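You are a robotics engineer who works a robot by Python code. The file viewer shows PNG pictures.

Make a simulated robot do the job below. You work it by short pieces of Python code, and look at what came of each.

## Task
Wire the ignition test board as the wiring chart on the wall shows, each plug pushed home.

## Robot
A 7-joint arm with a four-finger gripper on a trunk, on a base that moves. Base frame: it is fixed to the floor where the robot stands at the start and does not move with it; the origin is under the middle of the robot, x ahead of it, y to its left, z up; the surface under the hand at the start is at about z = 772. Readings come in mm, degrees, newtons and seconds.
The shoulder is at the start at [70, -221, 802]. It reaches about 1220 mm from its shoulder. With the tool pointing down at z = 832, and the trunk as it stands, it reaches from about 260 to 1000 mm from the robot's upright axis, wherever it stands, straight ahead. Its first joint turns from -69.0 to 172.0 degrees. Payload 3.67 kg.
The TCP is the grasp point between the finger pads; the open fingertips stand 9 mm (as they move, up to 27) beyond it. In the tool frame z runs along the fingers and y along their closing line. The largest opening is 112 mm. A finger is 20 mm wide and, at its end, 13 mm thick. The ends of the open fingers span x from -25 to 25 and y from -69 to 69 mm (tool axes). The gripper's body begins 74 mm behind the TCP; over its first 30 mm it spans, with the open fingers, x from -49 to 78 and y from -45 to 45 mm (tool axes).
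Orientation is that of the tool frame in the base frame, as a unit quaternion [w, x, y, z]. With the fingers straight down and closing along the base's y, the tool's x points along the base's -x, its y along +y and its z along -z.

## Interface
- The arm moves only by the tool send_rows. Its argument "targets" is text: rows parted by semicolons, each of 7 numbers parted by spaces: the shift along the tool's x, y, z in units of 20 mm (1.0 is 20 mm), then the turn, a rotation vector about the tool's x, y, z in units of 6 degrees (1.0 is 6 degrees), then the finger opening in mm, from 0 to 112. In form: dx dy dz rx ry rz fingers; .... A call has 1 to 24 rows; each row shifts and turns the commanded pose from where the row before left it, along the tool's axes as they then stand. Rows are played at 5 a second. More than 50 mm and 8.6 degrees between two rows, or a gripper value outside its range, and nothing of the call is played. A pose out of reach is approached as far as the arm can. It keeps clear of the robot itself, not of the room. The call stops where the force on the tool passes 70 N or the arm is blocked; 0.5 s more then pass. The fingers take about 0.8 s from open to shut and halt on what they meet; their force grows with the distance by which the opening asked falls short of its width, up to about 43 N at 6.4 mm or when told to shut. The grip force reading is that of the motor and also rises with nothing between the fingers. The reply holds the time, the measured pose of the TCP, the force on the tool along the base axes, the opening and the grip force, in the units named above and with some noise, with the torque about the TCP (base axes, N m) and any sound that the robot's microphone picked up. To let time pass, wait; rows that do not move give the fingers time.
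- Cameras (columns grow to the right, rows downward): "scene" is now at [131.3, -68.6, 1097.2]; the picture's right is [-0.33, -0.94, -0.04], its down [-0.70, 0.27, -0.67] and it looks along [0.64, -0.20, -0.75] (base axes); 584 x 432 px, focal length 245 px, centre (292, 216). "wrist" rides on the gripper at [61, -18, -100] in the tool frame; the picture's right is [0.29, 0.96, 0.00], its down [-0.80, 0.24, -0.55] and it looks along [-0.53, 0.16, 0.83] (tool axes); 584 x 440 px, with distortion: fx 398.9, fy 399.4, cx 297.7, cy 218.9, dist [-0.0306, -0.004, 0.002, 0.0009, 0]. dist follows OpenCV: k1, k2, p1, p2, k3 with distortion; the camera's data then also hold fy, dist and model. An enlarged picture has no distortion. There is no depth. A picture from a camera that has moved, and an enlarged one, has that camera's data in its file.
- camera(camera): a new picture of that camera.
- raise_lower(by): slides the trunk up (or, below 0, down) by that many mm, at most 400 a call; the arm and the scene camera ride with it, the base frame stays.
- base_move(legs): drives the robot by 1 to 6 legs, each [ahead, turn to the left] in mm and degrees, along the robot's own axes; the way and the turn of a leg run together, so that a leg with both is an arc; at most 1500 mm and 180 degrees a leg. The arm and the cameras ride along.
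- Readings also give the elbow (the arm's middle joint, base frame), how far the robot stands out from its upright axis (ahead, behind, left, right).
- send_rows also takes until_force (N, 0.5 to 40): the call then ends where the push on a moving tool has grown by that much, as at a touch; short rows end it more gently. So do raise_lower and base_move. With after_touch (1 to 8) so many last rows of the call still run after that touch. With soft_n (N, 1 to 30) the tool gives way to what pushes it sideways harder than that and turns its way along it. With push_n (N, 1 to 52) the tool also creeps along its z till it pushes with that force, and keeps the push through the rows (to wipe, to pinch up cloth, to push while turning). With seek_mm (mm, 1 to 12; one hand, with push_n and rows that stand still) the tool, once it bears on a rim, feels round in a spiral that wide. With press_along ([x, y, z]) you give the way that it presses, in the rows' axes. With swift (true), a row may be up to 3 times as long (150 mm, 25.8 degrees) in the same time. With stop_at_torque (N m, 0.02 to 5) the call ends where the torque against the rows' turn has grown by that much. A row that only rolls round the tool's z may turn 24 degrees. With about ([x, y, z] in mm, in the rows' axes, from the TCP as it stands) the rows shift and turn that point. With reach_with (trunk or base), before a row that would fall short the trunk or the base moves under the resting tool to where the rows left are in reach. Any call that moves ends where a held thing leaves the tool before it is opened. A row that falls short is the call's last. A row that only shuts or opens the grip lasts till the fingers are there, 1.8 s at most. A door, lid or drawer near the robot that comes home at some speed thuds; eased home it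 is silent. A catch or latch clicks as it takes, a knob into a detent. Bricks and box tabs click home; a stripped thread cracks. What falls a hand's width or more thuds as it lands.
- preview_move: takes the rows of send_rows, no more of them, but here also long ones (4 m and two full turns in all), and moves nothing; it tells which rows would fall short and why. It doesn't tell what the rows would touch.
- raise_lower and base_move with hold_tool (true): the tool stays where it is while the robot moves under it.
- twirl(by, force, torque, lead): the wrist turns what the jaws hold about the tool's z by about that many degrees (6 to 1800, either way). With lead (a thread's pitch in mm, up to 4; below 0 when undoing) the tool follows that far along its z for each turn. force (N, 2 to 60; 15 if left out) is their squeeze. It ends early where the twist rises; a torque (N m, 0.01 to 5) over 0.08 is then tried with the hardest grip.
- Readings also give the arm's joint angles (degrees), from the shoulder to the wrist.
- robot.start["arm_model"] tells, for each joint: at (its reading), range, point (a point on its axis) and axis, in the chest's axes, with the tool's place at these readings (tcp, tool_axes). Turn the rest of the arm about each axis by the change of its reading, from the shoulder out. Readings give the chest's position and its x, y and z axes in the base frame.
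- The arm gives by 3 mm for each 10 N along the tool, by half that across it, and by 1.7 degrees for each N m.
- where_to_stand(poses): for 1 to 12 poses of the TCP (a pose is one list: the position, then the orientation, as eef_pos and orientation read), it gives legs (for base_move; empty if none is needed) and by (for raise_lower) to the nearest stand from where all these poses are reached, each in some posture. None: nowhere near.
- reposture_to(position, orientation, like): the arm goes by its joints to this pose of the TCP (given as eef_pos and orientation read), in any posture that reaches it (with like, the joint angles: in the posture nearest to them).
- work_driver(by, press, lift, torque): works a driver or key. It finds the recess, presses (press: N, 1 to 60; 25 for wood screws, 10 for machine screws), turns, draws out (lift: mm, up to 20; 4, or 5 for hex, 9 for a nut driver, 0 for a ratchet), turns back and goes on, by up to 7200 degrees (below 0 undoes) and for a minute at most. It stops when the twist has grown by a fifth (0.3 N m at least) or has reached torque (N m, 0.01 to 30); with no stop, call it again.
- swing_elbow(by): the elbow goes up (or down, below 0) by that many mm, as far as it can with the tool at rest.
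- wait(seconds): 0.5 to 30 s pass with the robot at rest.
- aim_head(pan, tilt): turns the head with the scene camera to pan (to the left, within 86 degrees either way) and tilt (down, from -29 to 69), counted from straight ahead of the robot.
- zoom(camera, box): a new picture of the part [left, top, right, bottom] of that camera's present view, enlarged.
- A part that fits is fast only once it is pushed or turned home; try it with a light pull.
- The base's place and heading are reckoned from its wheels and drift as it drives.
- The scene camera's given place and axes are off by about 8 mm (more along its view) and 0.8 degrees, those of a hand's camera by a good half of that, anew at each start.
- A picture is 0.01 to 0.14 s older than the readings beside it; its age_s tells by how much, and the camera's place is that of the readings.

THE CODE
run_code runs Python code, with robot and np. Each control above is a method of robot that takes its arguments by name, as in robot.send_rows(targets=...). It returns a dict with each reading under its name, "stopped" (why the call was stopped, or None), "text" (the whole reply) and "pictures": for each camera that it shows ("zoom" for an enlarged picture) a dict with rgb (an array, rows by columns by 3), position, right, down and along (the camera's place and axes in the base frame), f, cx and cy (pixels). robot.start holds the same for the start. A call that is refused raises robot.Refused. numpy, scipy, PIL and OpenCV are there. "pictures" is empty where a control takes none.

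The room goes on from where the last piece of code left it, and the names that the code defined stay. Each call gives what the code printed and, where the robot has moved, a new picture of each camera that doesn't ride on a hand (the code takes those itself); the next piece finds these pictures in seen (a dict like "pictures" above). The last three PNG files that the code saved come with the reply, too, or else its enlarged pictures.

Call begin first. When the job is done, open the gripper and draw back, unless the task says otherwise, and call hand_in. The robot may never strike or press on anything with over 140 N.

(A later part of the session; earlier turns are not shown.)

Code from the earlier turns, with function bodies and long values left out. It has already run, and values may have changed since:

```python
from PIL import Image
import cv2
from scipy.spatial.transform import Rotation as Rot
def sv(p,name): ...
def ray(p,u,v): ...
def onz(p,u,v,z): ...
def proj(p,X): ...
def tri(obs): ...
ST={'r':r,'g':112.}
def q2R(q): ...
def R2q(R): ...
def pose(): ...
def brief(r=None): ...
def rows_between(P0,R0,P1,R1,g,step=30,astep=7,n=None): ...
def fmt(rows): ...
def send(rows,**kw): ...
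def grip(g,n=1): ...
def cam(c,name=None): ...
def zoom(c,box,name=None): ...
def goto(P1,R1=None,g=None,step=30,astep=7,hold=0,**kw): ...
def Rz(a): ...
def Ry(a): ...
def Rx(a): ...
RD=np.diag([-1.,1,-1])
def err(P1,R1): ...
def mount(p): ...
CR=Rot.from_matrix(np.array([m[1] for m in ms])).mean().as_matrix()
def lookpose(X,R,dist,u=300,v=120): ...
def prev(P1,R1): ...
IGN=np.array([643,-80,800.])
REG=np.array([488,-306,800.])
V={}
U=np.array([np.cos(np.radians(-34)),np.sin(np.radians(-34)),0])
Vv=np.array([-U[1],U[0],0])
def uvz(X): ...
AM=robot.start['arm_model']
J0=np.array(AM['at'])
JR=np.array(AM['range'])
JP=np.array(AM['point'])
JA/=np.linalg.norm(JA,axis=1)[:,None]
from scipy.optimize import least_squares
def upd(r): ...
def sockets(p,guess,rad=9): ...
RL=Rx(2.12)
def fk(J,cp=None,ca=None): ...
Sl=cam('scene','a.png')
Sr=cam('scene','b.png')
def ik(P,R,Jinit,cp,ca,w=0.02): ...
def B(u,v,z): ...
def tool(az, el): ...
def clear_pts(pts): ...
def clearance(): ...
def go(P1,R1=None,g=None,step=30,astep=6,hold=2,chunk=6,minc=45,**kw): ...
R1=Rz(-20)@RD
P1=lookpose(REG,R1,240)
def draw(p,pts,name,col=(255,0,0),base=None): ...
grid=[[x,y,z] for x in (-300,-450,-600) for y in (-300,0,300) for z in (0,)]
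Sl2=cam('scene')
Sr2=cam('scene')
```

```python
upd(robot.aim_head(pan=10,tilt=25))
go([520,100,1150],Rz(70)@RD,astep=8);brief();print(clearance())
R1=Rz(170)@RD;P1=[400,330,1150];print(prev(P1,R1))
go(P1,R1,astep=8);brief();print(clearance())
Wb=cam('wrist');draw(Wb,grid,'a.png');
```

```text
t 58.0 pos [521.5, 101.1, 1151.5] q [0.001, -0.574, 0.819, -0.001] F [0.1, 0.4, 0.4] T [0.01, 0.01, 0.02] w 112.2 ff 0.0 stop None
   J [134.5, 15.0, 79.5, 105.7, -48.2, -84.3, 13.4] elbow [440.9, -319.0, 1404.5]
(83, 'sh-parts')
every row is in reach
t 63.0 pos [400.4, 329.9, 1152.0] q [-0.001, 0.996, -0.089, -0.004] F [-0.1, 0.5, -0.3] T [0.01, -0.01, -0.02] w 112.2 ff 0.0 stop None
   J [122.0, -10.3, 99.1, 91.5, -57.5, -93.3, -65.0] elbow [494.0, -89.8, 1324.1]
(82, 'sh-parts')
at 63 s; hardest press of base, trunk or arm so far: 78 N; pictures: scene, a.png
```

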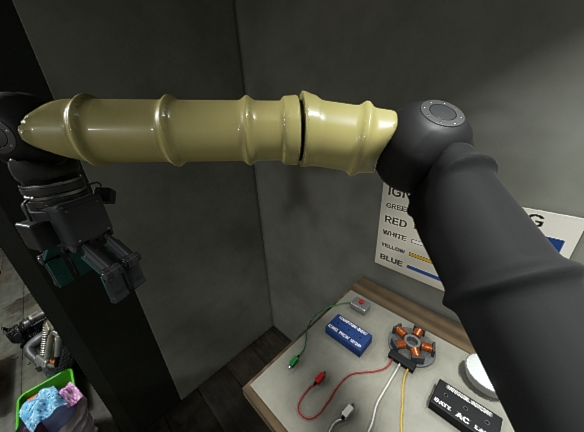

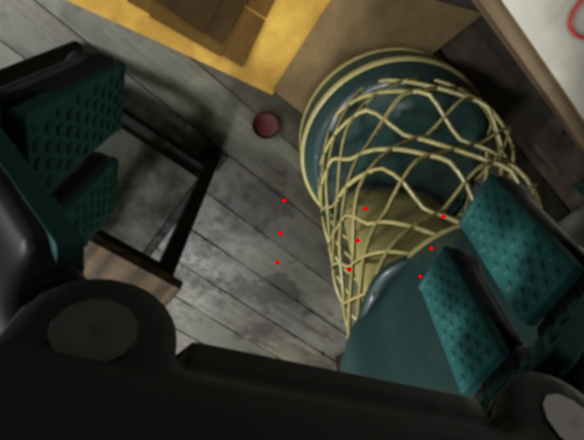

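```python
print('lid',onz(Wb,265,125,10),'tabcorner',onz(Wb,182,285,750),'leg',onz(Wb,222,152,0), 'base edge',onz(Wb,300,140,100),onz(Wb,380,48,100))
print(tri([(Wb,182,284),(Sl,221,279)]))
for P1,yaw in [([200,480,1150],205),([150,500,1150],210),([260,480,1150],200)]:
    print(P1,prev(P1,Rz(yaw)@RD))
```

```text
lid [-17.75 390.52  10.  ] tabcorner [-32.72 478.71 750.  ] leg [-134.63  529.93    0.  ] base edge [-18.43 275.92 100.  ] [273.08  92.33 100.  ]
(array([-139.26,  512.38,  642.94]), array([3.52, 3.52]))
[200, 480, 1150] would fall short: row 1 (row 1: the arm would meet the robot's body; short by 125.0 mm and 18.0 degrees; no clear posture reaches the last pose from here; it does with the base -200.0 mm ahead and 0.0 to the left and the trunk moved by 150.0; it does with the tool turned by [27.0, 13.0, 0.0] degrees about the base axes; with reach_with the robot looks for a place from which the rows are in reach)
[150, 500, 1150] would fall short: row 1 (row 1: the arm would meet the robot's body; short by 172.0 mm and 23.0 degrees; no clear posture reaches the last pose from here; with reach_with the robot looks for a place from which the rows are in reach)
[260, 480, 1150] would fall short: row 1 (row 1: the arm would meet the robot's body; short by 91.0 mm and 13.0 degrees; no clear posture reaches the last pose from here; it does with the base -200.0 mm ahead and 0.0 to the left and the trunk moved by 150.0; it does with the tool turned by [28.0, 10.0, 0.0] degrees about the base axes; with reach_with the robot looks for a place from which the rows are in reach)
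at 63 s; hardest press of base, trunk or arm so far: 78 N; pictures: scene
```

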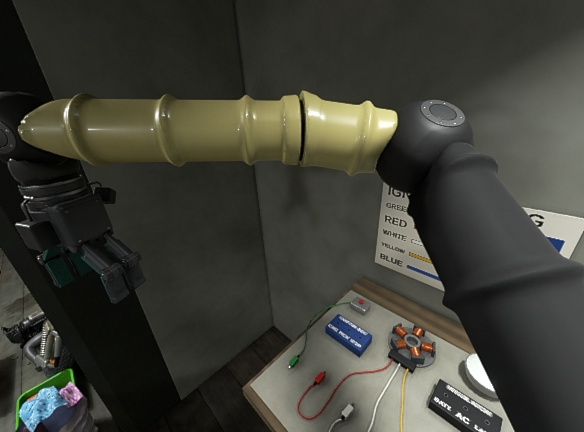

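```python
ca0=np.array(ST['r']['chest axes'])
def scan(name,P,R,dx,dz):
    cp=np.array([dx,-28.6-0.037*dz,805.+dz]);res=[]
    for Ji in ([150,25,50,105,-40,-80,40],[120,30,60,120,-90,-60,0],[130,20,60,120,60,60,0],[100,40,70,120,-120,-70,90],[150,10,30,125,0,30,0],[110,40,80,120,100,80,-60]):
        J,e=ik(P,R,np.array(Ji,float),cp,ca0)
        if e<2:
            m=np.min(np.minimum(J-JR[:,0],JR[:,1]-J));c=clear_pts(fk(J,cp,ca0)[2])
            res.append((round(m),c,J.round()))
    res.sort(key=lambda x:-min(x[0],x[1][0]/3))
    print(name,dx,dz,res[0] if res else None)
for dx,dz in [(0,250),(-200,150),(-200,250)]:
    scan('redA',B(410,280,805),tool(-35,25),dx,dz)
    scan('whiteA',B(395,195,805),tool(-38,25),dx,dz)
    scan('yellowA',B(350,35,805),tool(-27,25),dx,dz)
    scan('CHG A',B(610,327,850),tool(-36,115),dx,dz)
    scan('STOP B',B(560,257,845),tool(-36,8),dx,dz)
    scan('LAMP B',B(555,-15,845),tool(-36,8),dx,dz)
    scan('LAMP B60',B(555,0,845),tool(-70,8),dx,dz)
    scan('yellow vert',B(370,35,805),Rz(-27)@RD,dx,dz)
    scan('blue vert',B(485,-25,805),Rz(147)@RD,dx,dz)
```

```text
redA 0 250 (10, (83, 'sh-parts'), array([ 118.,  -12.,   51.,  131., -104., -105.,   -7.]))
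whiteA 0 250 (4, (83, 'sh-parts'), array([125., -18.,  48., 140., -96., -97.,   6.]))
yellowA 0 250 None
CHG A 0 250 (43, (61, 'fore-wall'), array([ 126.,   20.,   39.,   99.,  -28.,  -60., -108.]))
STOP B 0 250 (12, (46, 'fore-table'), array([ 126.,  -11.,   34.,  130., -114., -103.,   -8.]))
LAMP B 0 250 None
LAMP B60 0 250 (1, (46, 'fore-table'), array([127.,  -5.,  22., 143., -90., -98.,  13.]))
yellow vert 0 250 None
blue vert 0 250 None
redA -200 150 (21, (87, 'fore-table'), array([ 127.,   -2.,   48.,  116., -110.,  -93.,  -34.]))
whiteA -200 150 (18, (95, 'fore-table'), array([ 132.,   -0.,   45.,  126., -107.,  -92.,  -26.]))
yellowA -200 150 None
CHG A -200 150 (29, (61, 'fore-wall'), array([ 118.,   10.,   40.,   58.,  -20.,  -86., -120.]))
STOP B -200 150 (17, (46, 'fore-table'), array([ 133.,   -6.,   29.,  110., -120.,  -86.,  -31.]))
LAMP B -200 150 (4, (46, 'fore-table'), array([ 145.,   -5.,    7.,  140., -135.,  -80.,   -6.]))
LAMP B60 -200 150 (20, (46, 'fore-table'), array([139.,  -3.,  17., 123., -95., -91., -18.]))
yellow vert -200 150 (11, (153, 'fore-parts'), array([154.,  21.,  25., 133., -49., -43.,  83.]))
blue vert -200 150 (19, (85, 'sh-parts'), array([136.,  54.,  46., 125., -72., -75., -89.]))
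redA -200 250 (16, (87, 'fore-table'), array([ 120.,   -7.,   42.,  113., -114.,  -91.,  -27.]))
whiteA -200 250 (19, (95, 'fore-table'), array([ 122.,   -4.,   41.,  123., -113.,  -94.,  -19.]))
yellowA -200 250 None
CHG A -200 250 (32, (61, 'fore-wall'), array([ 113.,    9.,   38.,   60.,  -21.,  -79., -121.]))
STOP B -200 250 (14, (46, 'fore-table'), array([ 123.,   -9.,   26.,  107., -123.,  -88.,  -25.]))
LAMP B -200 250 (8, (46, 'fore-table'), array([ 131.,   -9.,    4.,  136., -135.,  -85.,    4.]))
LAMP B60 -200 250 (17, (46, 'fore-table'), array([128.,  -6.,  14., 120., -96., -91., -10.]))
yellow vert -200 250 (11, (153, 'fore-parts'), array([146.,  12.,  18., 133., -54., -27.,  87.]))
blue vert -200 250 (18, (84, 'fore-card'), array([131.,  51.,  38., 126., -80., -63., -86.]))
at 63 s; hardest press of base, trunk or arm so far: 78 N; pictures: none, as the robot has not moved
```

```python
r=upd(robot.base_move(legs=[[0,65]]));print(r['text'])
grid=[[x,y,0] for x in (-300,-450,-600,-750) for y in (-300,0,300)]
Wb2=cam('wrist');draw(Wb2,grid,'a.png');
```

```text
time: 66.8
eef_pos: [-120.3, 499.2, 1156.8]
orientation: [-0.003, 0.892, 0.453, -0.003]
ft_force: [0.6, 1.4, -0.4]
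torque: [-0.07, -0.04, 0.02]
grip_width: 112.2
finger_force: 0.0
joint angles: [121.1, -1.7, 101.0, 99.5, -57.2, -91.8, -64.5]
elbow: [373.1, 383.5, 1323.8]
trunk travel left (down, up): [-499.0, 341.0]
robot x, y, heading: [-0.4, -1.4, 64.1]
stands out: [585.0, 283.0, 405.0, 301.0]
chest position: [-23.3, -3.9, 1054.8]
chest axes: [[0.4373, 0.8992, 0.0125], [-0.8991, 0.4374, -0.017], [-0.0208, -0.0038, 0.9998]]
head pan, tilt: [9.9, 25.1]
hardest press of base, trunk or arm so far: 78 N
stops so far: 1
at 67 s; hardest press of base, trunk or arm so far: 78 N; pictures: scene, a.png
```

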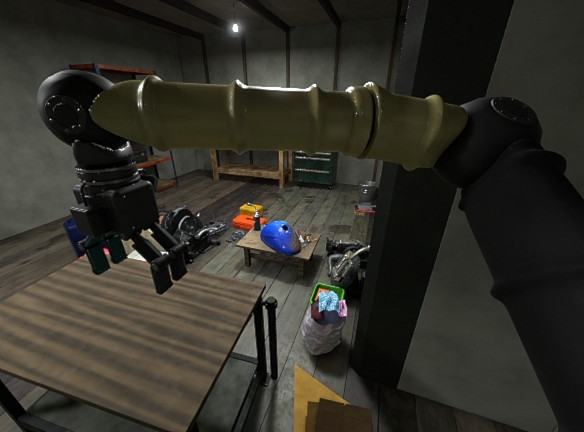

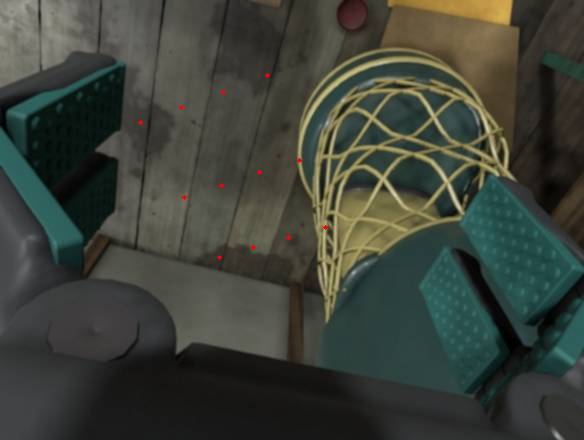

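```python
print('wall',uvz(onz(Wb2,110,248,0)),uvz(onz(Wb2,285,288,0)),'lid',onz(Wb2,352,13,10))
def scan2(name,P,R,bx,by,h,dz):
    cp=np.array([bx,by,805.+dz]);ca=Rz(h).T;res=[]
    for Ji in ([150,25,50,105,-40,-80,40],[120,10,40,110,-100,-80,0],[140,0,20,110,-120,-70,-20],[130,40,50,110,-60,-70,-90]):
        J,e=ik(P,R,np.array(Ji,float),cp,ca)
        if e<2:
            m=np.min(np.minimum(J-JR[:,0],JR[:,1]-J));c=clear_pts(fk(J,cp,ca)[2])
            res.append((round(m),c,J.round()))
    res.sort(key=lambda x:-min(x[0],x[1][0]/2))
    print('  ',name,res[0] if res else None)
for a in [(-293,101,0,200),(-293,101,-19,200)]:
    print(a)
    scan2('redA',B(410,280,805),tool(-35,25),*a)
    scan2('whiteA',B(395,195,805),tool(-38,25),*a)
    scan2('yellowA',B(350,35,805),tool(-27,25),*a)
    scan2('CHG A',B(610,327,850),tool(-36,115),*a)
    scan2('CHG B',B(560,327,845),tool(-36,8),*a)
    scan2('STOP B',B(560,257,845),tool(-36,8),*a)
    scan2('LAMP B',B(555,-15,845),tool(-36,8),*a)
    scan2('yellow vert',B(370,35,805),Rz(-27)@RD,*a)
    scan2('blue vert',B(485,-25,805),Rz(147)@RD,*a)
    scan2('green vert',B(415,355,805),Rz(154)@RD,*a)
```

```text
wall [-887.94 -738.35    0.  ] [-154.42 -764.54    0.  ] lid [ -9.36 383.99  10.  ]
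(-293, 101, 0, 200)
   redA (28, (87, 'fore-table'), array([ 121.,   12.,   41.,  113., -127.,  -87.,  -39.]))
   whiteA (21, (95, 'fore-table'), array([ 133.,    2.,   25.,  123., -120.,  -74.,  -23.]))
   yellowA None
   CHG A (12, (61, 'fore-wall'), array([  99.,   12.,   63.,   28.,  -45., -103., -130.]))
   CHG B (27, (46, 'fore-table'), array([ 118.,    8.,   33.,   94., -137.,  -84.,  -43.]))
   STOP B (23, (46, 'fore-table'), array([ 120.,   14.,   32.,  103., -141.,  -87.,  -40.]))
   LAMP B (13, (46, 'fore-table'), array([ 135.,    3.,   -8.,  126., -151.,  -73.,   -2.]))
   yellow vert (22, (149, 'fore-parts'), array([145.,  37.,  20., 122., -61., -49.,  73.]))
   blue vert (34, (99, 'fore-parts'), array([ 132.,   59.,   39.,  110.,  -75.,  -71., -108.]))
   green vert (45, (171, 'upper-parts'), array([ 113.,   22.,   58.,   85.,  -66.,  -70., -101.]))
(-293, 101, -19, 200)
   redA (15, (87, 'fore-table'), array([ 119.,   -8.,   48.,  102., -125.,  -80.,  -44.]))
   whiteA (22, (95, 'fore-table'), array([ 120.,   -1.,   48.,  112., -127.,  -85.,  -39.]))
   yellowA (8, (124, 'fore-table'), array([ 139.,   -8.,   25.,  136., -144.,  -67.,  -11.]))
   CHG A None
   CHG B (9, (46, 'fore-table'), array([ 116.,  -14.,   38.,   81., -134.,  -76.,  -46.]))
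   STOP B (17, (46, 'fore-table'), array([ 116.,   -6.,   40.,   90., -140.,  -80.,  -45.]))
   LAMP B (14, (46, 'fore-table'), array([ 132.,   -1.,   14.,  116., -150.,  -73.,  -17.]))
   yellow vert (33, (152, 'fore-parts'), array([135.,  17.,  35., 111., -51., -47.,  64.]))
   blue vert (45, (102, 'fore-parts'), array([ 118.,   35.,   54.,   99.,  -69.,  -69., -113.]))
   green vert (23, (120, 'upper-parts'), array([ 101.,    0.,   76.,   69.,  -74.,  -81., -106.]))
at 67 s; hardest press of base, trunk or arm so far: 78 N; pictures: none, as the robot has not moved
```

```python
r=upd(robot.base_move(legs=[[0,-83]]));print(r['robot x, y, heading'],r['stopped'])
r=upd(robot.base_move(legs=[[-305,0]],until_force=20));print(r['text'])
if not r['stopped']:
    r=upd(robot.base_move(legs=[[0,8]]));print(r['text'])
upd(robot.aim_head(pan=-8,tilt=33));
```

```text
[1.6, 4.8, -19.5] None
time: 78.3
eef_pos: [194.3, 283.9, 1149.6]
orientation: [-0.001, 0.966, -0.258, -0.002]
ft_force: [0.6, -0.8, -0.8]
torque: [-0.05, 0.05, 0.0]
grip_width: 112.2
finger_force: 0.1
joint angles: [122.4, -5.1, 100.5, 97.1, -56.9, -92.1, -64.0]
elbow: [130.4, -193.5, 1331.9]
trunk travel left (down, up): [-499.0, 341.0]
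robot x, y, heading: [-291.2, 106.7, -19.9]
stands out: [594.0, 280.0, 410.0, 300.0]
chest position: [-291.8, 109.1, 1050.3]
chest axes: [[0.9404, -0.3401, -0.0004], [0.3401, 0.9404, 0.0], [0.0004, -0.0002, 1.0]]
head pan, tilt: [9.9, 25.1]
hardest press of base, trunk or arm so far: 78 N
stops so far: 1
time: 79.5
eef_pos: [165.9, 349.7, 1149.7]
orientation: [-0.001, 0.982, -0.191, -0.001]
ft_force: [0.7, -0.2, 0.1]
torque: [0.0, 0.01, -0.04]
grip_width: 112.2
finger_force: 0.1
joint angles: [122.4, -5.1, 100.5, 97.2, -56.9, -92.1, -63.9]
elbow: [170.8, -129.6, 1333.3]
trunk travel left (down, up): [-499.0, 341.0]
robot x, y, heading: [-291.2, 111.3, -11.8]
stands out: [593.0, 280.0, 411.0, 300.0]
chest position: [-292.0, 109.5, 1050.3]
chest axes: [[0.9787, -0.2055, -0.0001], [0.2055, 0.9787, -0.0003], [0.0002, 0.0003, 1.0]]
head pan, tilt: [9.9, 25.1]
hardest press of base, trunk or arm so far: 78 N
stops so far: 1
at 81 s; hardest press of base, trunk or arm so far: 78 N; pictures: scene
```

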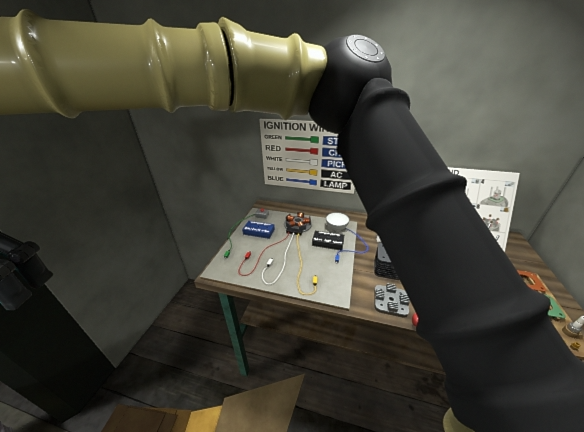

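```python
def clear_pts(pts):
    out=[]
    for a,b,rad,nm in [(pts[1],pts[2],90,'sh'),(pts[2],pts[3],68,'upper'),(pts[3],pts[5],48,'fore')]:
        best=(1e9,'')
        for t in np.linspace(0,1,8):
            u,v,z=uvz(a+(b-a)*t)
            def box(lo,hi): 
                p=np.array([u,v,z]);return np.linalg.norm(np.maximum(0,np.maximum(np.array(lo)-p,p-np.array(hi))))
            for d,o in [(820-u,'wall'),(v+740,'rwall'),(box([625,-560,770],[830,-150,1100]),'card'),(box([270,-740,700],[830,410,775]),'table'),(box([300,-740,700],[830,-130,900]),'parts'),(box([540,-60,700],[830,370,830]),'boardthings')]:
                if d-rad<best[0]: best=(round(d-rad),nm+'-'+o)
        out.append(best)
    return min(out)
def fk(J,cp=None,ca=None):
    if cp is None: cp=np.array(ST['r']['chest position']);ca=np.array(ST['r']['chest axes'])
    R=ca.T@RL;t=cp+ca.T@(RL@np.array([0,0,805.])-np.array([0,0,801.]));pts=[];ax=[]
    for i in range(7):
        pts.append(R@JP[i]+t);ax.append(R@JA[i])
        Ri=cv2.Rodrigues(JA[i]*np.radians(J[i]-J0[i]))[0]
        t=t+R@(JP[i]-Ri@JP[i]);R=R@Ri
    return R@np.array(AM['tcp'])+t,R@np.array(AM['tool_axes']).T,np.array(pts),np.array(ax)
print(fk(np.array(ST['r']['joint angles']))[0]-pose()[0])
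V={}
go([450,100,1050],Rz(110)@RD,astep=8);brief();print(clearance())
for i,yaw in enumerate([100,20,-70]):
    R1=Rz(yaw)@RD;P1=lookpose(IGN,R1,225);print(P1,prev(P1,R1))
    go(P1,R1,astep=8,hold=3);brief();print(clearance())
    V['i%d'%i]=cam('wrist','abc'[i]+'.png')
```

```text
[-1.27  0.34 -1.74]
t 85.7 pos [449.4, 99.5, 1050.6] q [-0.001, 0.819, -0.574, 0.002] F [-0.3, -0.1, -0.1] T [0.01, 0.0, 0.01] w 112.2 ff 0.0 stop None
   J [114.5, 12.7, 81.9, 85.8, -66.2, -89.4, -50.6] elbow [176.4, -295.5, 1257.9]
(256, 'upper-parts')
[647.94 -90.34 912.06] every row is in reach
t 89.1 pos [646.7, -91.1, 913.0] q [0.001, 0.765, -0.644, 0.001] F [0.1, 0.0, 0.0] T [-0.01, 0.0, -0.01] w 112.2 ff 0.1 stop None
   J [102.6, 11.8, 74.2, 55.6, -72.7, -86.4, -70.3] elbow [212.1, -299.1, 1150.8]
(173, 'upper-parts')
[633.68 -86.67 912.06] every row is in reach
t 92.2 pos [633.1, -86.6, 912.6] q [-0.004, -0.175, 0.984, 0.0] F [0.8, 0.6, 0.5] T [0.06, 0.01, -0.02] w 112.2 ff 0.0 stop None
   J [106.1, 12.0, 68.0, 58.6, -66.6, -83.4, 10.0] elbow [201.5, -298.1, 1178.2]
(192, 'upper-parts')
[636.33 -70.68 912.06] every row is in reach
t 95.6 pos [636.6, -68.8, 911.5] q [-0.002, 0.571, 0.821, 0.0] F [0.3, -0.1, 0.2] T [0.0, -0.01, -0.02] w 112.2 ff 0.0 stop None
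   J [109.2, 9.0, 60.2, 57.9, -59.1, -79.3, 98.7] elbow [206.3, -270.0, 1204.2]
(204, 'fore-wall')
at 96 s; hardest press of base, trunk or arm so far: 78 N; pictures: scene, a.png, b.png, c.png
```

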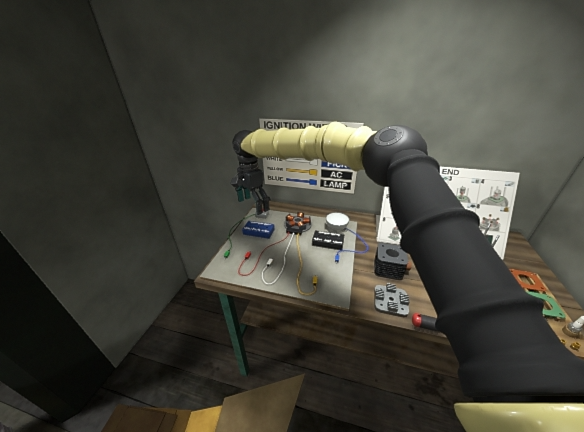

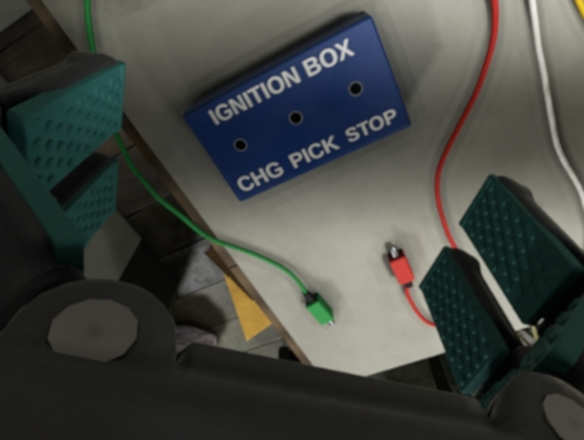

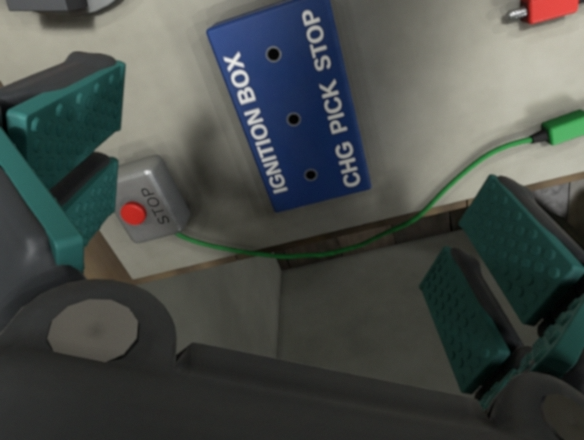

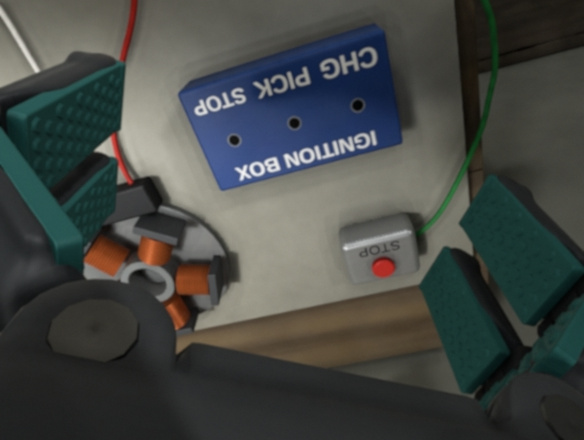

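```python
def view(key,X,R1,dist,u=300,v=120,name=None):
    P1=lookpose(X,R1,dist,u,v);t=prev(P1,R1)
    if t!='every row is in reach': print(key,P1,t);return
    go(P1,R1,astep=8,hold=3);print(key,pose()[0],ST['r']['joint angles'],clearance())
    V[key]=cam('wrist',name)
go([600,-60,960],Rz(-36)@RD,astep=8)
view('i3',IGN,Rz(-36)@Ry(-25)@RD,250,v=60)
view('r0',REG,Rz(-70)@RD,235)
view('r1',REG,Rz(20)@RD,235)
view('r2',REG,Rz(110)@RD,235)
go([470,-200,980],Rz(144)@RD,astep=8)
view('r3',REG,tool(-36,55),260,v=90)
view('i4',IGN,tool(-36,50),260,v=90)
def sheet(ps,name,cols=2):
    ims=[p['rgb'] if isinstance(p,dict) else p for p in ps]
    h=max(i.shape[0] for i in ims);w=max(i.shape[1] for i in ims)
    out=np.zeros((h*int(np.ceil(len(ims)/cols)),w*cols,3),np.uint8)
    for k,i in enumerate(ims): out[k//cols*h:k//cols*h+i.shape[0],k%cols*w:k%cols*w+i.shape[1]]=i
    Image.fromarray(out).save(name)
sheet([V[k] for k in ['i3','i4','r0','r1','r2','r3'] if k in V],'a.png')
```

```text
i3 [605.  -47.6 934.7] [118.1, 10.8, 56.2, 79.9, -82.4, -67.9, 88.2] (272, 'upper-parts')
r0 [ 478.8 -295.5  921.1] [120.2, 36.8, 53.2, 87.5, -64.5, -74.9, 97.5] (113, 'fore-card')
r1 [ 476.3 -314.9  922.3] [115.0, 40.7, 62.0, 87.3, -70.9, -80.7, 8.9] (97, 'fore-card')
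r2 [ 496.7 -316.9  922.1] [109.6, 40.5, 69.6, 83.4, -74.3, -84.4, -82.1] (84, 'fore-card')
r3 [ 423.4 -257.2  927.8] [116.0, 45.4, 64.8, 115.7, -112.3, -78.9, -83.6] (190, 'fore-parts')
i4 [567.4 -25.9 919.4] [109.7, 15.1, 68.5, 92.4, -111.5, -81.0, -75.8] (218, 'upper-parts')
at 117 s; hardest press of base, trunk or arm so far: 78 N; pictures: scene, a.png
```

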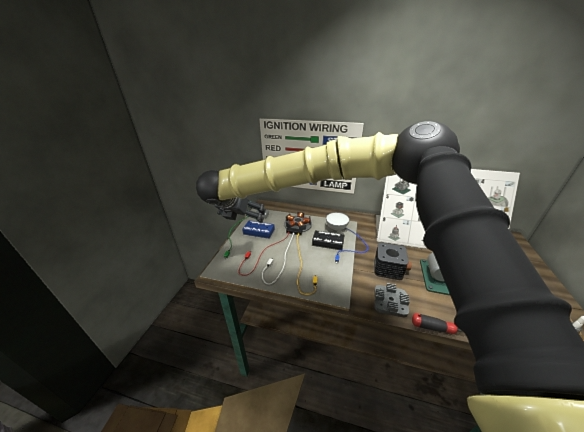

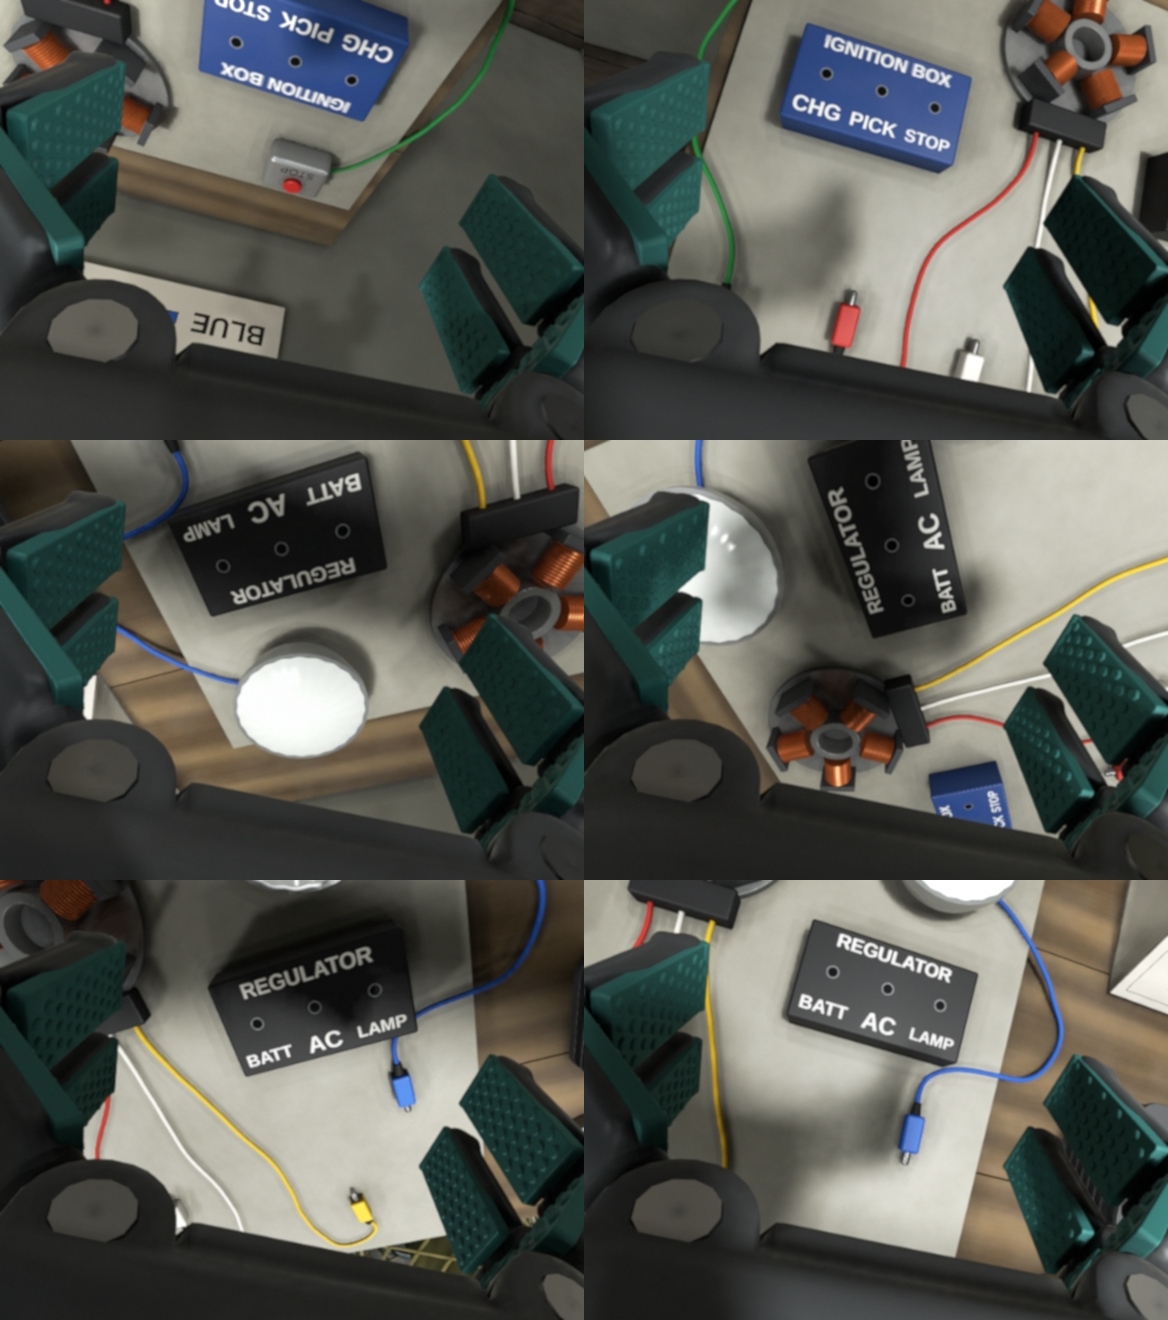

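```python
for k,p in V.items(): 
    m=mount(p);print(k,m[0],np.degrees(Rot.from_matrix(CR.T@m[1]).as_rotvec()),p['age_s'])
raw={'i0':{'CHG':(240,145),'PICK':(295,118),'STOP':(356,89)},'i1':{'CHG':(311,175),'PICK':(293,120),'STOP':(273,54)},'i2':{'CHG':(358,105),'PICK':(294,123),'STOP':(234,140)},
'i3':{'CHG':(352,80),'PICK':(295,61),'STOP':(236,42)},'i4':{'CHG':(243,73),'PICK':(298,91),'STOP':(351,107)},
'r0':{'BATT':(343,91),'AC':(281,109),'LAMP':(223,126)},'r1':{'BATT':(324,160),'AC':(308,105),'LAMP':(289,41)},
'r2':{'BATT':(257,143),'AC':(314,127),'LAMP':(375,110)},'r3':{'BATT':(249,92),'AC':(304,109),'LAMP':(356,125)}}
from scipy.ndimage import map_coordinates
def ringfit(p,u,v,r0=5.5):
    g=p['rgb'][:,:,0].astype(float);th=np.linspace(0,2*np.pi,48,endpoint=False)
    def sc(x):
        a,b,c=x[2:]
        def s(k): return map_coordinates(g,[x[1]+k*(c*np.cos(th)+b*np.sin(th)),x[0]+k*(a*np.cos(th)+c*np.sin(th))],order=1).mean()
        return -(s(1)-0.5*s(0.55)-0.5*s(1.5))
    from scipy.optimize import minimize
    x0=np.array([u,v,r0,r0,0.]);s=minimize(sc,x0,method='Nelder-Mead',options=dict(initial_simplex=np.vstack([x0,x0+np.eye(5)*0.8])))
    return s.x
OBS=[]
for k,d in raw.items():
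    for n,(u,v) in d.items():
        x=ringfit(V[k],u,v);OBS.append((k,n,x[0],x[1]));print(k,n,u,v,x)
names=['CHG','PICK','STOP','BATT','AC','LAMP']
def corr(p,c):
    q=dict(p);Rc=np.stack([p['right'],p['down'],p['along']],1);Rc=Rot.from_matrix(Rc).as_matrix()
    q['position']=p['position']+Rc@c[:3];Rn=Rc@Rot.from_rotvec(np.radians(c[3:6])).as_matrix()
    q['right'],q['down'],q['along']=Rn.T;return q
def res(x):
    c=x[:6];X=x[6:].reshape(-1,3);o=[]
    for k,n,u,v in OBS: o+=list(proj(corr(V[k],c),X[names.index(n)])[0]-[u,v])
    return np.r_[o,c[:3]/3,c[3:]/0.4]
x0=np.r_[np.zeros(6),np.array([tri([(V[k],u,v) for k,m,u,v in OBS if m==n])[0] for n in names]).ravel()]
print('rms0',np.std(res(x0)))
s=least_squares(res,x0);print(s.x[:6],np.std(s.fun));print(s.fun[:-6].reshape(-1,6))
CC=s.x[:6];SOCK=dict(zip(names,s.x[6:].reshape(-1,3)))
for n in names: print(n,SOCK[n],uvz(SOCK[n]))
```

```text
i0 [ 62.18 -18.09 -99.73] [ 0.09  0.08 -0.12] 0.031
i1 [ 62.11 -19.2  -98.54] [-0.09  0.16  0.14] 0.02
i2 [ 59.41 -20.32 -99.46] [-0.04  0.06  0.11] 0.026
i3 [ 59.09 -19.36 -99.84] [-0.01  0.06  0.01] 0.031
r0 [  59.65  -19.   -100.24] [-0.1   0.06  0.08] 0.039
r1 [ 62.19 -20.6  -98.99] [-0.04  0.06 -0.02] 0.045
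r2 [  62.69  -17.03 -100.37] [-0.02  0.06  0.03] 0.018
r3 [ 61.72 -16.22 -97.98] [0.04 0.09 0.1 ] 0.041
i4 [ 61.95 -18.51 -98.96] [0.01 0.15 0.05] 0.029
i0 CHG 240 145 [240.01 144.58   6.08   5.69   0.31]
i0 PICK 295 118 [295.4  117.39   6.46   6.23   0.03]
i0 STOP 356 89 [355.36  88.27   6.64   6.8   -0.2 ]
i1 CHG 311 175 [310.33 174.48   5.82   5.52  -0.11]
i1 PICK 293 120 [293.29 118.92   6.47   6.13  -0.  ]
i1 STOP 273 54 [273.02  53.83   7.05   7.23   0.06]
i2 CHG 358 105 [357.32 104.82   6.48   6.55  -0.22]
i2 PICK 294 123 [294.   122.77   6.24   6.29   0.09]
i2 STOP 234 140 [233.9  139.88   6.19   6.01   0.29]
i3 CHG 352 80 [351.18  79.98   5.87   5.02  -0.04]
i3 PICK 295 61 [294.8   61.17   5.9    5.24   0.18]
i3 STOP 236 42 [235.85  41.98   6.1    5.47   0.56]
i4 CHG 243 73 [242.23  73.17   5.79   5.44   0.19]
i4 PICK 298 91 [297.5   90.55   5.52   5.55   0.2 ]
i4 STOP 351 107 [350.46 107.5    5.46   5.5    0.23]
r0 BATT 343 91 [342.25  90.54   6.28   6.47  -0.14]
r0 AC 281 109 [281.   108.38   6.07   6.12   0.11]
r0 LAMP 223 126 [222.72 125.76   6.02   5.77   0.31]
r1 BATT 324 160 [323.62 160.06   5.76   5.14  -0.09]
r1 AC 308 105 [307.34 105.     6.23   6.06  -0.05]
r1 LAMP 289 41 [288.39  40.82   6.62   7.18   0.01]
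r2 BATT 257 143 [256.93 143.47   5.96   5.54   0.2 ]
r2 AC 314 127 [314.24 126.96   5.95   6.    -0.03]
r2 LAMP 375 110 [374.39 109.9    6.19   6.05  -0.28]
r3 BATT 249 92 [248.47  91.53   5.71   5.69   0.07]
r3 AC 304 109 [303.29 108.58   5.51   5.65   0.13]
r3 LAMP 356 125 [355.75 125.18   5.31   5.51   0.08]
rms0 0.9611057667795408
[ 0.98  3.09 -5.41  0.38 -0.03 -0.33] 0.6658458641485261
[[ 0.81  0.54  0.63  0.74  0.27  0.94]
 [-0.86  0.37 -1.11  0.28 -1.16  0.18]
 [ 0.16  0.54  0.3   0.23  0.36  0.12]
 [-0.11 -0.75 -0.35 -0.64 -0.67 -0.7 ]
 [-0.72 -0.1  -0.68 -0.04 -0.66 -0.12]
 [-0.35  0.35 -0.11  0.47  0.11  0.44]
 [ 1.43  0.11  1.44 -0.09  1.38 -0.27]
 [-0.37 -0.76 -0.5  -0.72 -0.65 -0.67]
 [ 0.19 -0.22  0.45 -0.15  0.78 -0.21]]
CHG [663.72 -53.36 800.14] [580.09 326.91 800.14]
PICK [642.2  -82.51 800.1 ] [578.55 290.71 800.1 ]
STOP [ 620.71 -111.65  800.09] [577.02 254.54 800.09]
BATT [ 497.83 -280.17  801.77] [569.39  46.11 801.77]
AC [ 476.52 -309.17  801.81] [567.94  10.15 801.81]
LAMP [ 455.21 -338.13  801.98] [566.46 -25.77 801.98]
at 117 s; hardest press of base, trunk or arm so far: 78 N; pictures: none, as the robot has not moved
```

```python
def wcam(name=None):
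    p=cam('wrist',name);return corr(p,CC)
def wzoom(box,name=None):
    p=zoom('wrist',box,name);return corr(p,CC)
def zoomat(X,half=50,name=None):
    p=wcam();u,v=proj(p,X)[0];hh=half*440/584
    u=np.clip(u,half,584-half);v=np.clip(v,hh,440-hh)
    return wzoom([u-half,v-hh,u+half,v+hh],name)
G=np.array([538,62,780.])
R1=Rz(154)@RD
go(lookpose(G,R1,170,300,110)+[0,0,50],R1,astep=8)
go(lookpose(G,R1,180,300,110),R1,hold=3);print(pose()[0])
Ga=zoomat(G,70);Wa=wcam()
R1=Rz(60)@RD
go(lookpose(G,R1,180,300,150),R1,astep=8,hold=3);print(pose()[0])
Gb=zoomat(G,70)
R1=Rz(-10)@RD
go(lookpose(G,R1,180,300,150),R1,astep=8,hold=3);print(pose()[0])
Gc=zoomat(G,70)
sheet([Wa,Ga,Gb,Gc],'a.png')
print({k:v for k,v in Ga.items() if k!='rgb'})
```

```text
[530.1  62.5 849.5]
[536.8  54.8 846. ]
[530.6  61.9 844.1]
{'position': array([591.55,  49.97, 956.71]), 'right': array([-0.16, -0.99, -0.  ]), 'down': array([-0.83,  0.13,  0.55]), 'along': array([-0.54,  0.09, -0.84]), 'f': 1650.4, 'cx': 316.0, 'cy': 693.5, 'age_s': 0.018, 'pose': (array([530.1,  62.5, 849.5]), array([[ 0.9 , -0.44,  0.  ],
       [-0.44, -0.9 ,  0.  ],
       [-0.  , -0.  , -1.  ]]))}
at 127 s; hardest press of base, trunk or arm so far: 78 N; pictures: scene, a.png
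```

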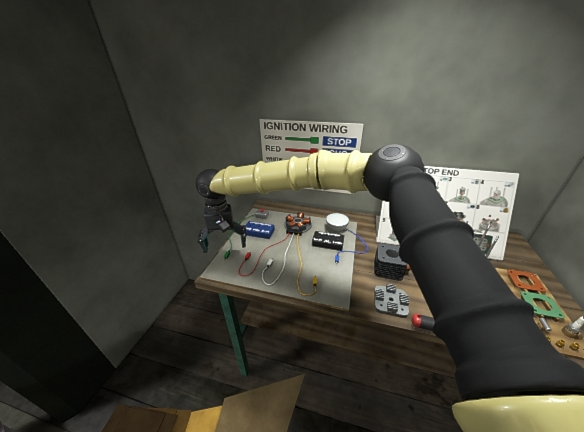

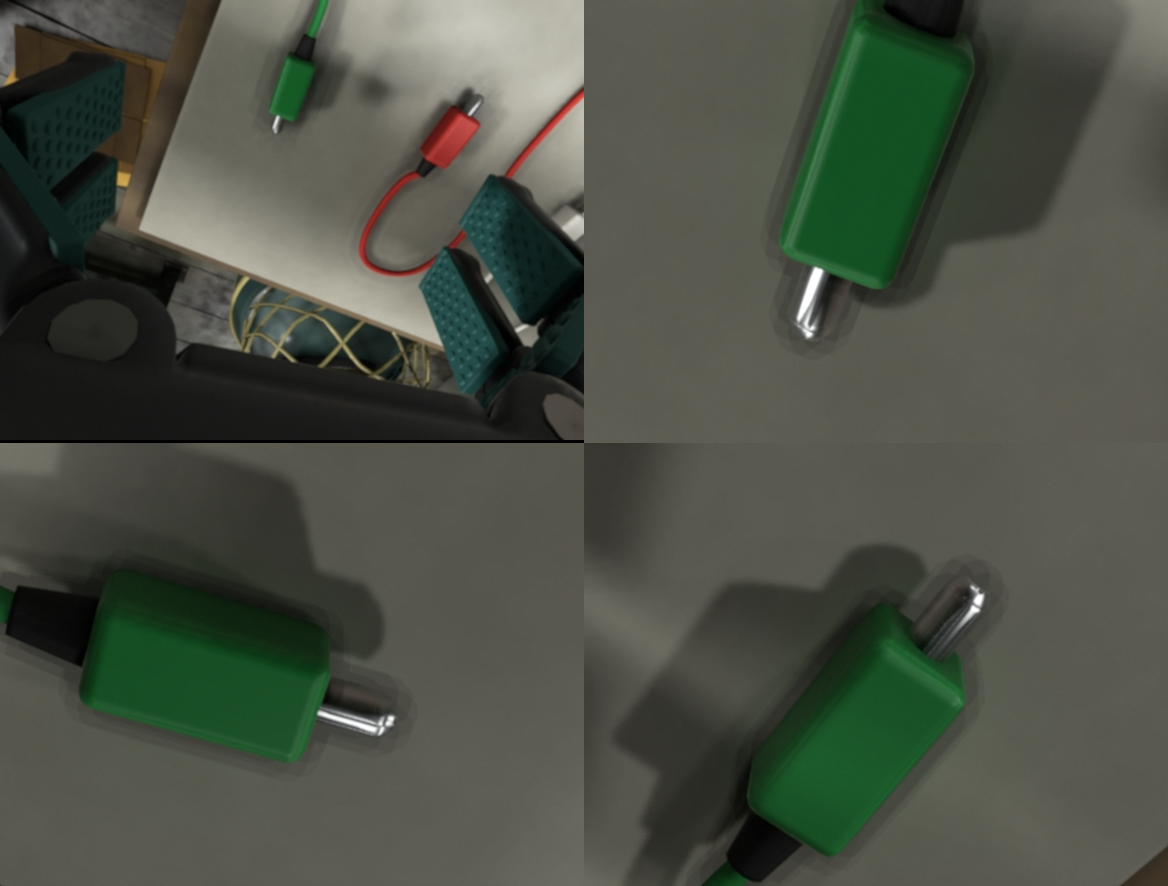

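```python
from scipy import ndimage as ndi
def cmask(p,col):
    a=cv2.GaussianBlur(p['rgb'],(0,0),1.0).astype(float);R_,G_,B_=a[...,0],a[...,1],a[...,2]
    if col=='green': m=(G_>1.35*R_+4)&(G_>1.35*B_+4)
    if col=='red': m=(R_>1.6*G_+8)&(R_>1.6*B_+8)
    if col=='blue': m=(B_>1.6*R_+8)&(B_>1.2*G_+5)
    if col=='yellow': m=(R_>1.7*B_+10)&(G_>1.5*B_+8)
    return m
def blob(p,col,X):
    m=ndi.binary_opening(cmask(p,col),iterations=2);l,n=ndi.label(m);u,v=proj(p,X)[0]
    best=None
    for i in range(1,n+1):
        yy,xx=np.nonzero(l==i)
        if len(xx)<300: continue
        d=np.hypot(xx.mean()-u,yy.mean()-v)
        if best is None or d<best[0]: best=(d,i)
    return l==best[1]
TH=np.linspace(0,2*np.pi,48,endpoint=False);DIRS=np.stack([np.cos(TH),np.sin(TH)],1)
def supp(m):
    yy,xx=np.nonzero(m);return (np.stack([xx,yy],1)@DIRS.T).max(0)+0.5
SG=np.array([[a,b,c] for a in(-1,1) for b in (-1,1) for c in (-1,1)])
def boxsupp(p,C,R,dims,rad):
    X=C+(SG*(np.array(dims)/2-rad))@R.T;uv=proj(p,X);dep=(X-p['position'])@p['along']
    return (uv@DIRS.T+(rad*p['f']/dep)[:,None]).max(0)
ims=[Ga,Gb,Gc];hs=[supp(blob(p,'green',G)) for p in ims]
def res(x):
    R=Rz(x[3]);return np.concatenate([boxsupp(p,x[:3],R,x[4:7],x[7])-h-DIRS@x[8+2*i:10+2*i] for i,(p,h) in enumerate(zip(ims,hs))]+[x[8:]*0.3])
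s=least_squares(res,np.r_[G,154,26,12,14,1.5,np.zeros(6)],loss='soft_l1');print(s.x,np.std(s.fun))
gC=s.x[:3];gyaw=s.x[3];DIM=s.x[4:7];RAD=s.x[7]
X,e=tri([(Ga,222,336),(Gb,396,722-443),(Gc,980-584,586-443)]);print('tip',X,e,Rz(gyaw).T@(X-gC))
def drawplug(p,C,R,im=None,col=(255,255,0),pin=11):
    im=p['rgb'].copy() if im is None else im
    uv=proj(p,C+(SG*DIM/2)@R.T)
    for i in range(8):
        for j in range(i):
            if np.abs(SG[i]-SG[j]).sum()==2: cv2.line(im,tuple(np.round(uv[i]*16).astype(int)),tuple(np.round(uv[j]*16).astype(int)),col,1,cv2.LINE_AA,4)
    a=proj(p,[C+R[:,0]*DIM[0]/2,C+R[:,0]*(DIM[0]/2+pin)]);cv2.line(im,tuple(np.round(a[0]*16).astype(int)),tuple(np.round(a[1]*16).astype(int)),(255,0,255),1,cv2.LINE_AA,4)
    return im
sheet([drawplug(p,gC,Rz(gyaw)) for p in ims],'a.png')
```

```text
[546.28  60.76 779.56 150.13  25.94  12.99  12.97   1.96   1.06  -3.58  13.13   2.82   0.28  -1.97] 1.656570334340169
tip [527.48  71.64 780.56] [0.61 0.91 0.41] [21.72 -0.07  1.  ]
at 127 s; hardest press of base, trunk or arm so far: 78 N; pictures: a.png
```

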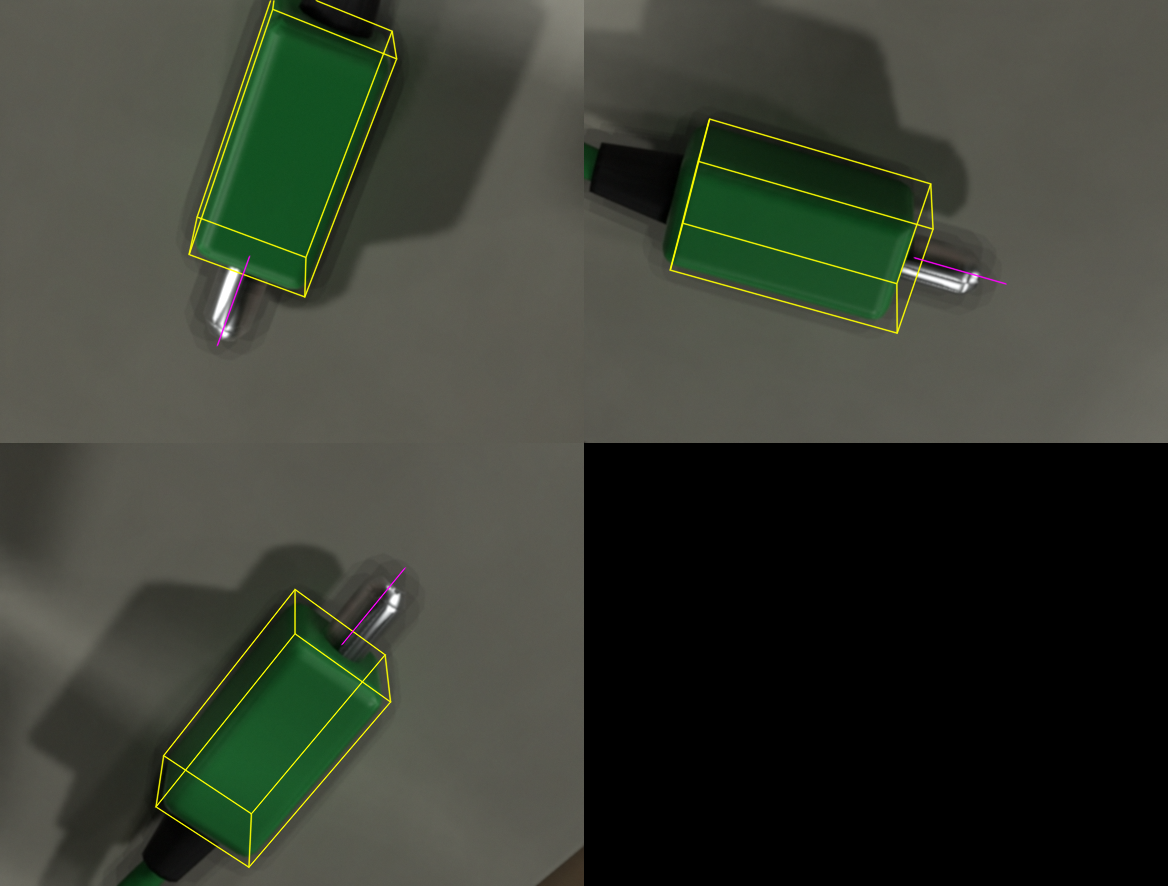

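```python
DIM=np.array([26.,13,13]);RAD=1.9
for i in range(6):
    robot.wait(seconds=1);p=cam('wrist');print(ST['r']['time'],ST['r']['eef_pos'],ST['r']['orientation'],p['position'],p['along']*100)
def pickpose(C,yaw,alpha=5,px=-24,pz=None):
    # -x along the pin, tool's back leaning over the cable end; body centre at tool x=px
    R=Rz(yaw)@Ry(-alpha)@RD
    return R
Rp=pickpose(gC,gyaw);print(Rp)
def pickP(C,R,px=-24,zc=773.0,tip=27):
    # TCP so that the low (+x) finger corner is at height zc and the body centre at tool x=px,y=0
    def f(P): 
        l=R.T@(C-P);return [l[0]-px,l[1],(P+R@np.array([25,0,tip]))[2]-zc]
    return least_squares(f,C+[0,0,20]).x
Pp=pickP(gC,Rp);print(Pp,Rp.T@(gC-Pp))
go(Pp+[0,0,55],Rp,g=60,astep=8)
go(Pp+[0,0,22],Rp,g=34,hold=3);brief()
W=wcam();Z=zoomat(gC,80)
sheet([drawplug(W,gC,Rz(gyaw)),drawplug(Z,gC,Rz(gyaw))],'a.png')
```

```text
126.6 [530.6, 61.9, 844.1] [0.0, 0.086, 0.996, 0.001] [465.6  52.2 945.3] [ 54.96   6.63 -83.28]
126.6 [530.6, 61.9, 844.1] [0.0, 0.086, 0.996, 0.001] [465.6  52.2 945.3] [ 54.96   6.63 -83.28]
126.6 [530.6, 61.9, 844.1] [0.0, 0.086, 0.996, 0.001] [465.6  52.2 945.3] [ 54.96   6.63 -83.28]
126.6 [530.6, 61.9, 844.1] [0.0, 0.086, 0.996, 0.001] [465.6  52.2 945.3] [ 54.96   6.63 -83.28]
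126.6 [530.6, 61.9, 844.1] [0.0, 0.086, 0.996, 0.001] [465.6  52.2 945.3] [ 54.96   6.63 -83.28]
126.6 [530.6, 61.9, 844.1] [0.0, 0.086, 0.996, 0.001] [465.6  52.2 945.3] [ 54.96   6.63 -83.28]
[[ 0.86 -0.5  -0.08]
 [-0.5  -0.87  0.04]
 [-0.09  0.   -1.  ]]
[568.88  47.78 802.08] [-24.   -0.   24.7]
t 139.8 pos [569.1, 46.0, 824.2] q [-0.012, 0.965, -0.26, -0.042] F [0.9, -0.1, 0.4] T [-0.02, -0.02, 0.01] w 34.0 ff 0.0 stop None
   J [95.4, 9.9, 80.8, 68.5, -77.2, -85.5, -104.3] elbow [225.5, -282.2, 1086.9]
at 140 s; hardest press of base, trunk or arm so far: 78 N; pictures: scene, a.png
```

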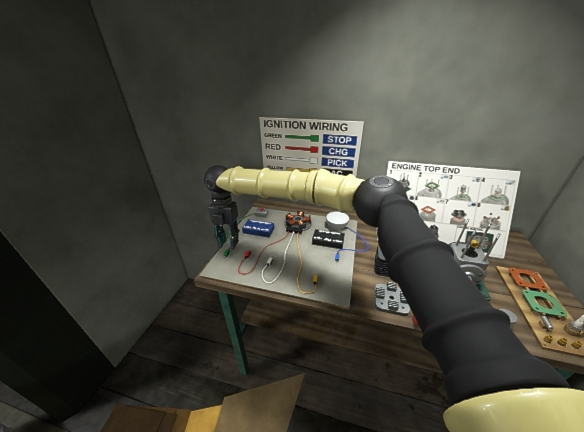

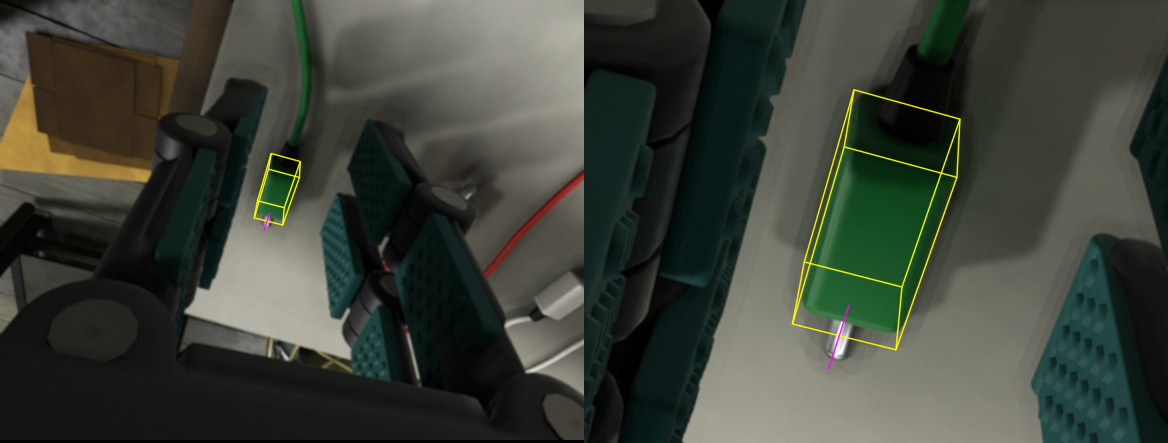

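```python
ms=[mount(p) for p in V.values()]
CR=Rot.from_matrix(np.array([m[1] for m in ms])).mean().as_matrix();CT=np.array([61.2,-18.4,-99.6])
def tp(p=None):
    # tool pose from the hand camera's reported place (steadier than eef_pos)
    if p is None: p=robot.camera(camera='wrist')['pictures']['wrist']
    Rc=Rot.from_matrix(np.stack([p['right'],p['down'],p['along']],1)).as_matrix();R=Rc@CR.T
    return p['position']-R@CT,R
def fine(P1,R1,g=None,step=8,astep=3,hold=3,**kw):
    P0,R0=tp();g=ST['g'] if g is None else g
    rows=rows_between(P0,R0,np.array(P1,float),R1,g,step,astep)+[[0,0,0,0,0,0,g]]*hold
    r=send(rows,**kw);P,R=tp()
    print('fine: at',P,'err',P-P1,np.degrees(Rot.from_matrix(R@R1.T).as_rotvec()),'F',r.get('mean force',r['ft_force']),'T',r['torque'],'w',r['grip_width'],r['stopped'])
    return r
def shift(d,g=None,step=3,hold=0,**kw):
    P0,R0=tp();g=ST['g'] if g is None else g
    rows=rows_between(P0,R0,P0+np.array(d,float),R0,g,step)+[[0,0,0,0,0,0,g]]*hold
    r=send(rows,**kw);P,R=tp()
    print('shift: at',P,'moved',P-P0,'F',r.get('mean force',r['ft_force']),'T',r['torque'],'w',r['grip_width'],r['stopped'])
    return r
fine(Pp+[0,0,8],Rp)
r=shift([0,0,-12],step=1,until_force=3);print(r['text'])
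W=wcam();Z=zoomat(gC,80)
sheet([drawplug(W,gC,Rz(gyaw)),drawplug(Z,gC,Rz(gyaw))],'a.png')
```

```text
fine: at [569.03  47.86 810.46] err [0.15 0.08 0.38] [ 0.03 -0.14  0.11] F [-0.07, 0.0, -0.32] T [0.01, 0.02, 0.03] w 34.0 None
shift: at [570.83  47.1  801.27] moved [ 1.8  -0.76 -9.19] F [0.1, 0.5, 0.0] T [-0.04, 0.03, 0.01] w 34.0 stopped in row 12: the force on the tool changed by as much as was asked; the commanded pose now lies on the row's line, as far along as the tool got
time: 143.8
eef_pos: [570.6, 49.5, 802.2]
orientation: [-0.012, 0.966, -0.256, -0.041]
ft_force: [0.1, 0.5, 0.0]
torque: [-0.04, 0.03, 0.01]
grip_width: 34.0
finger_force: 0.1
joint angles: [94.5, 9.3, 79.5, 67.8, -77.4, -83.9, -105.1]
elbow: [229.8, -276.7, 1080.4]
joints allow a turn about the tool's z of: [310.0, -60.0]
trunk travel left (down, up): [-493.0, 347.0]
robot x, y, heading: [-291.1, 111.3, -11.8]
stands out: [954.0, 280.0, 300.0, 359.0]
chest position: [-292.4, 108.9, 1044.2]
chest axes: [[0.9785, -0.2062, -0.0002], [0.2062, 0.9785, 0.0002], [0.0001, -0.0002, 1.0]]
head pan, tilt: [-8.0, 32.9]
hardest press of base, trunk or arm so far: 78 N
stops so far: 1
stopped in row 12: the force on the tool changed by as much as was asked; the commanded pose now lies on the row's line, as far along as the tool got
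at 144 s; hardest press of base, trunk or arm so far: 78 N; pictures: scene, a.png
```

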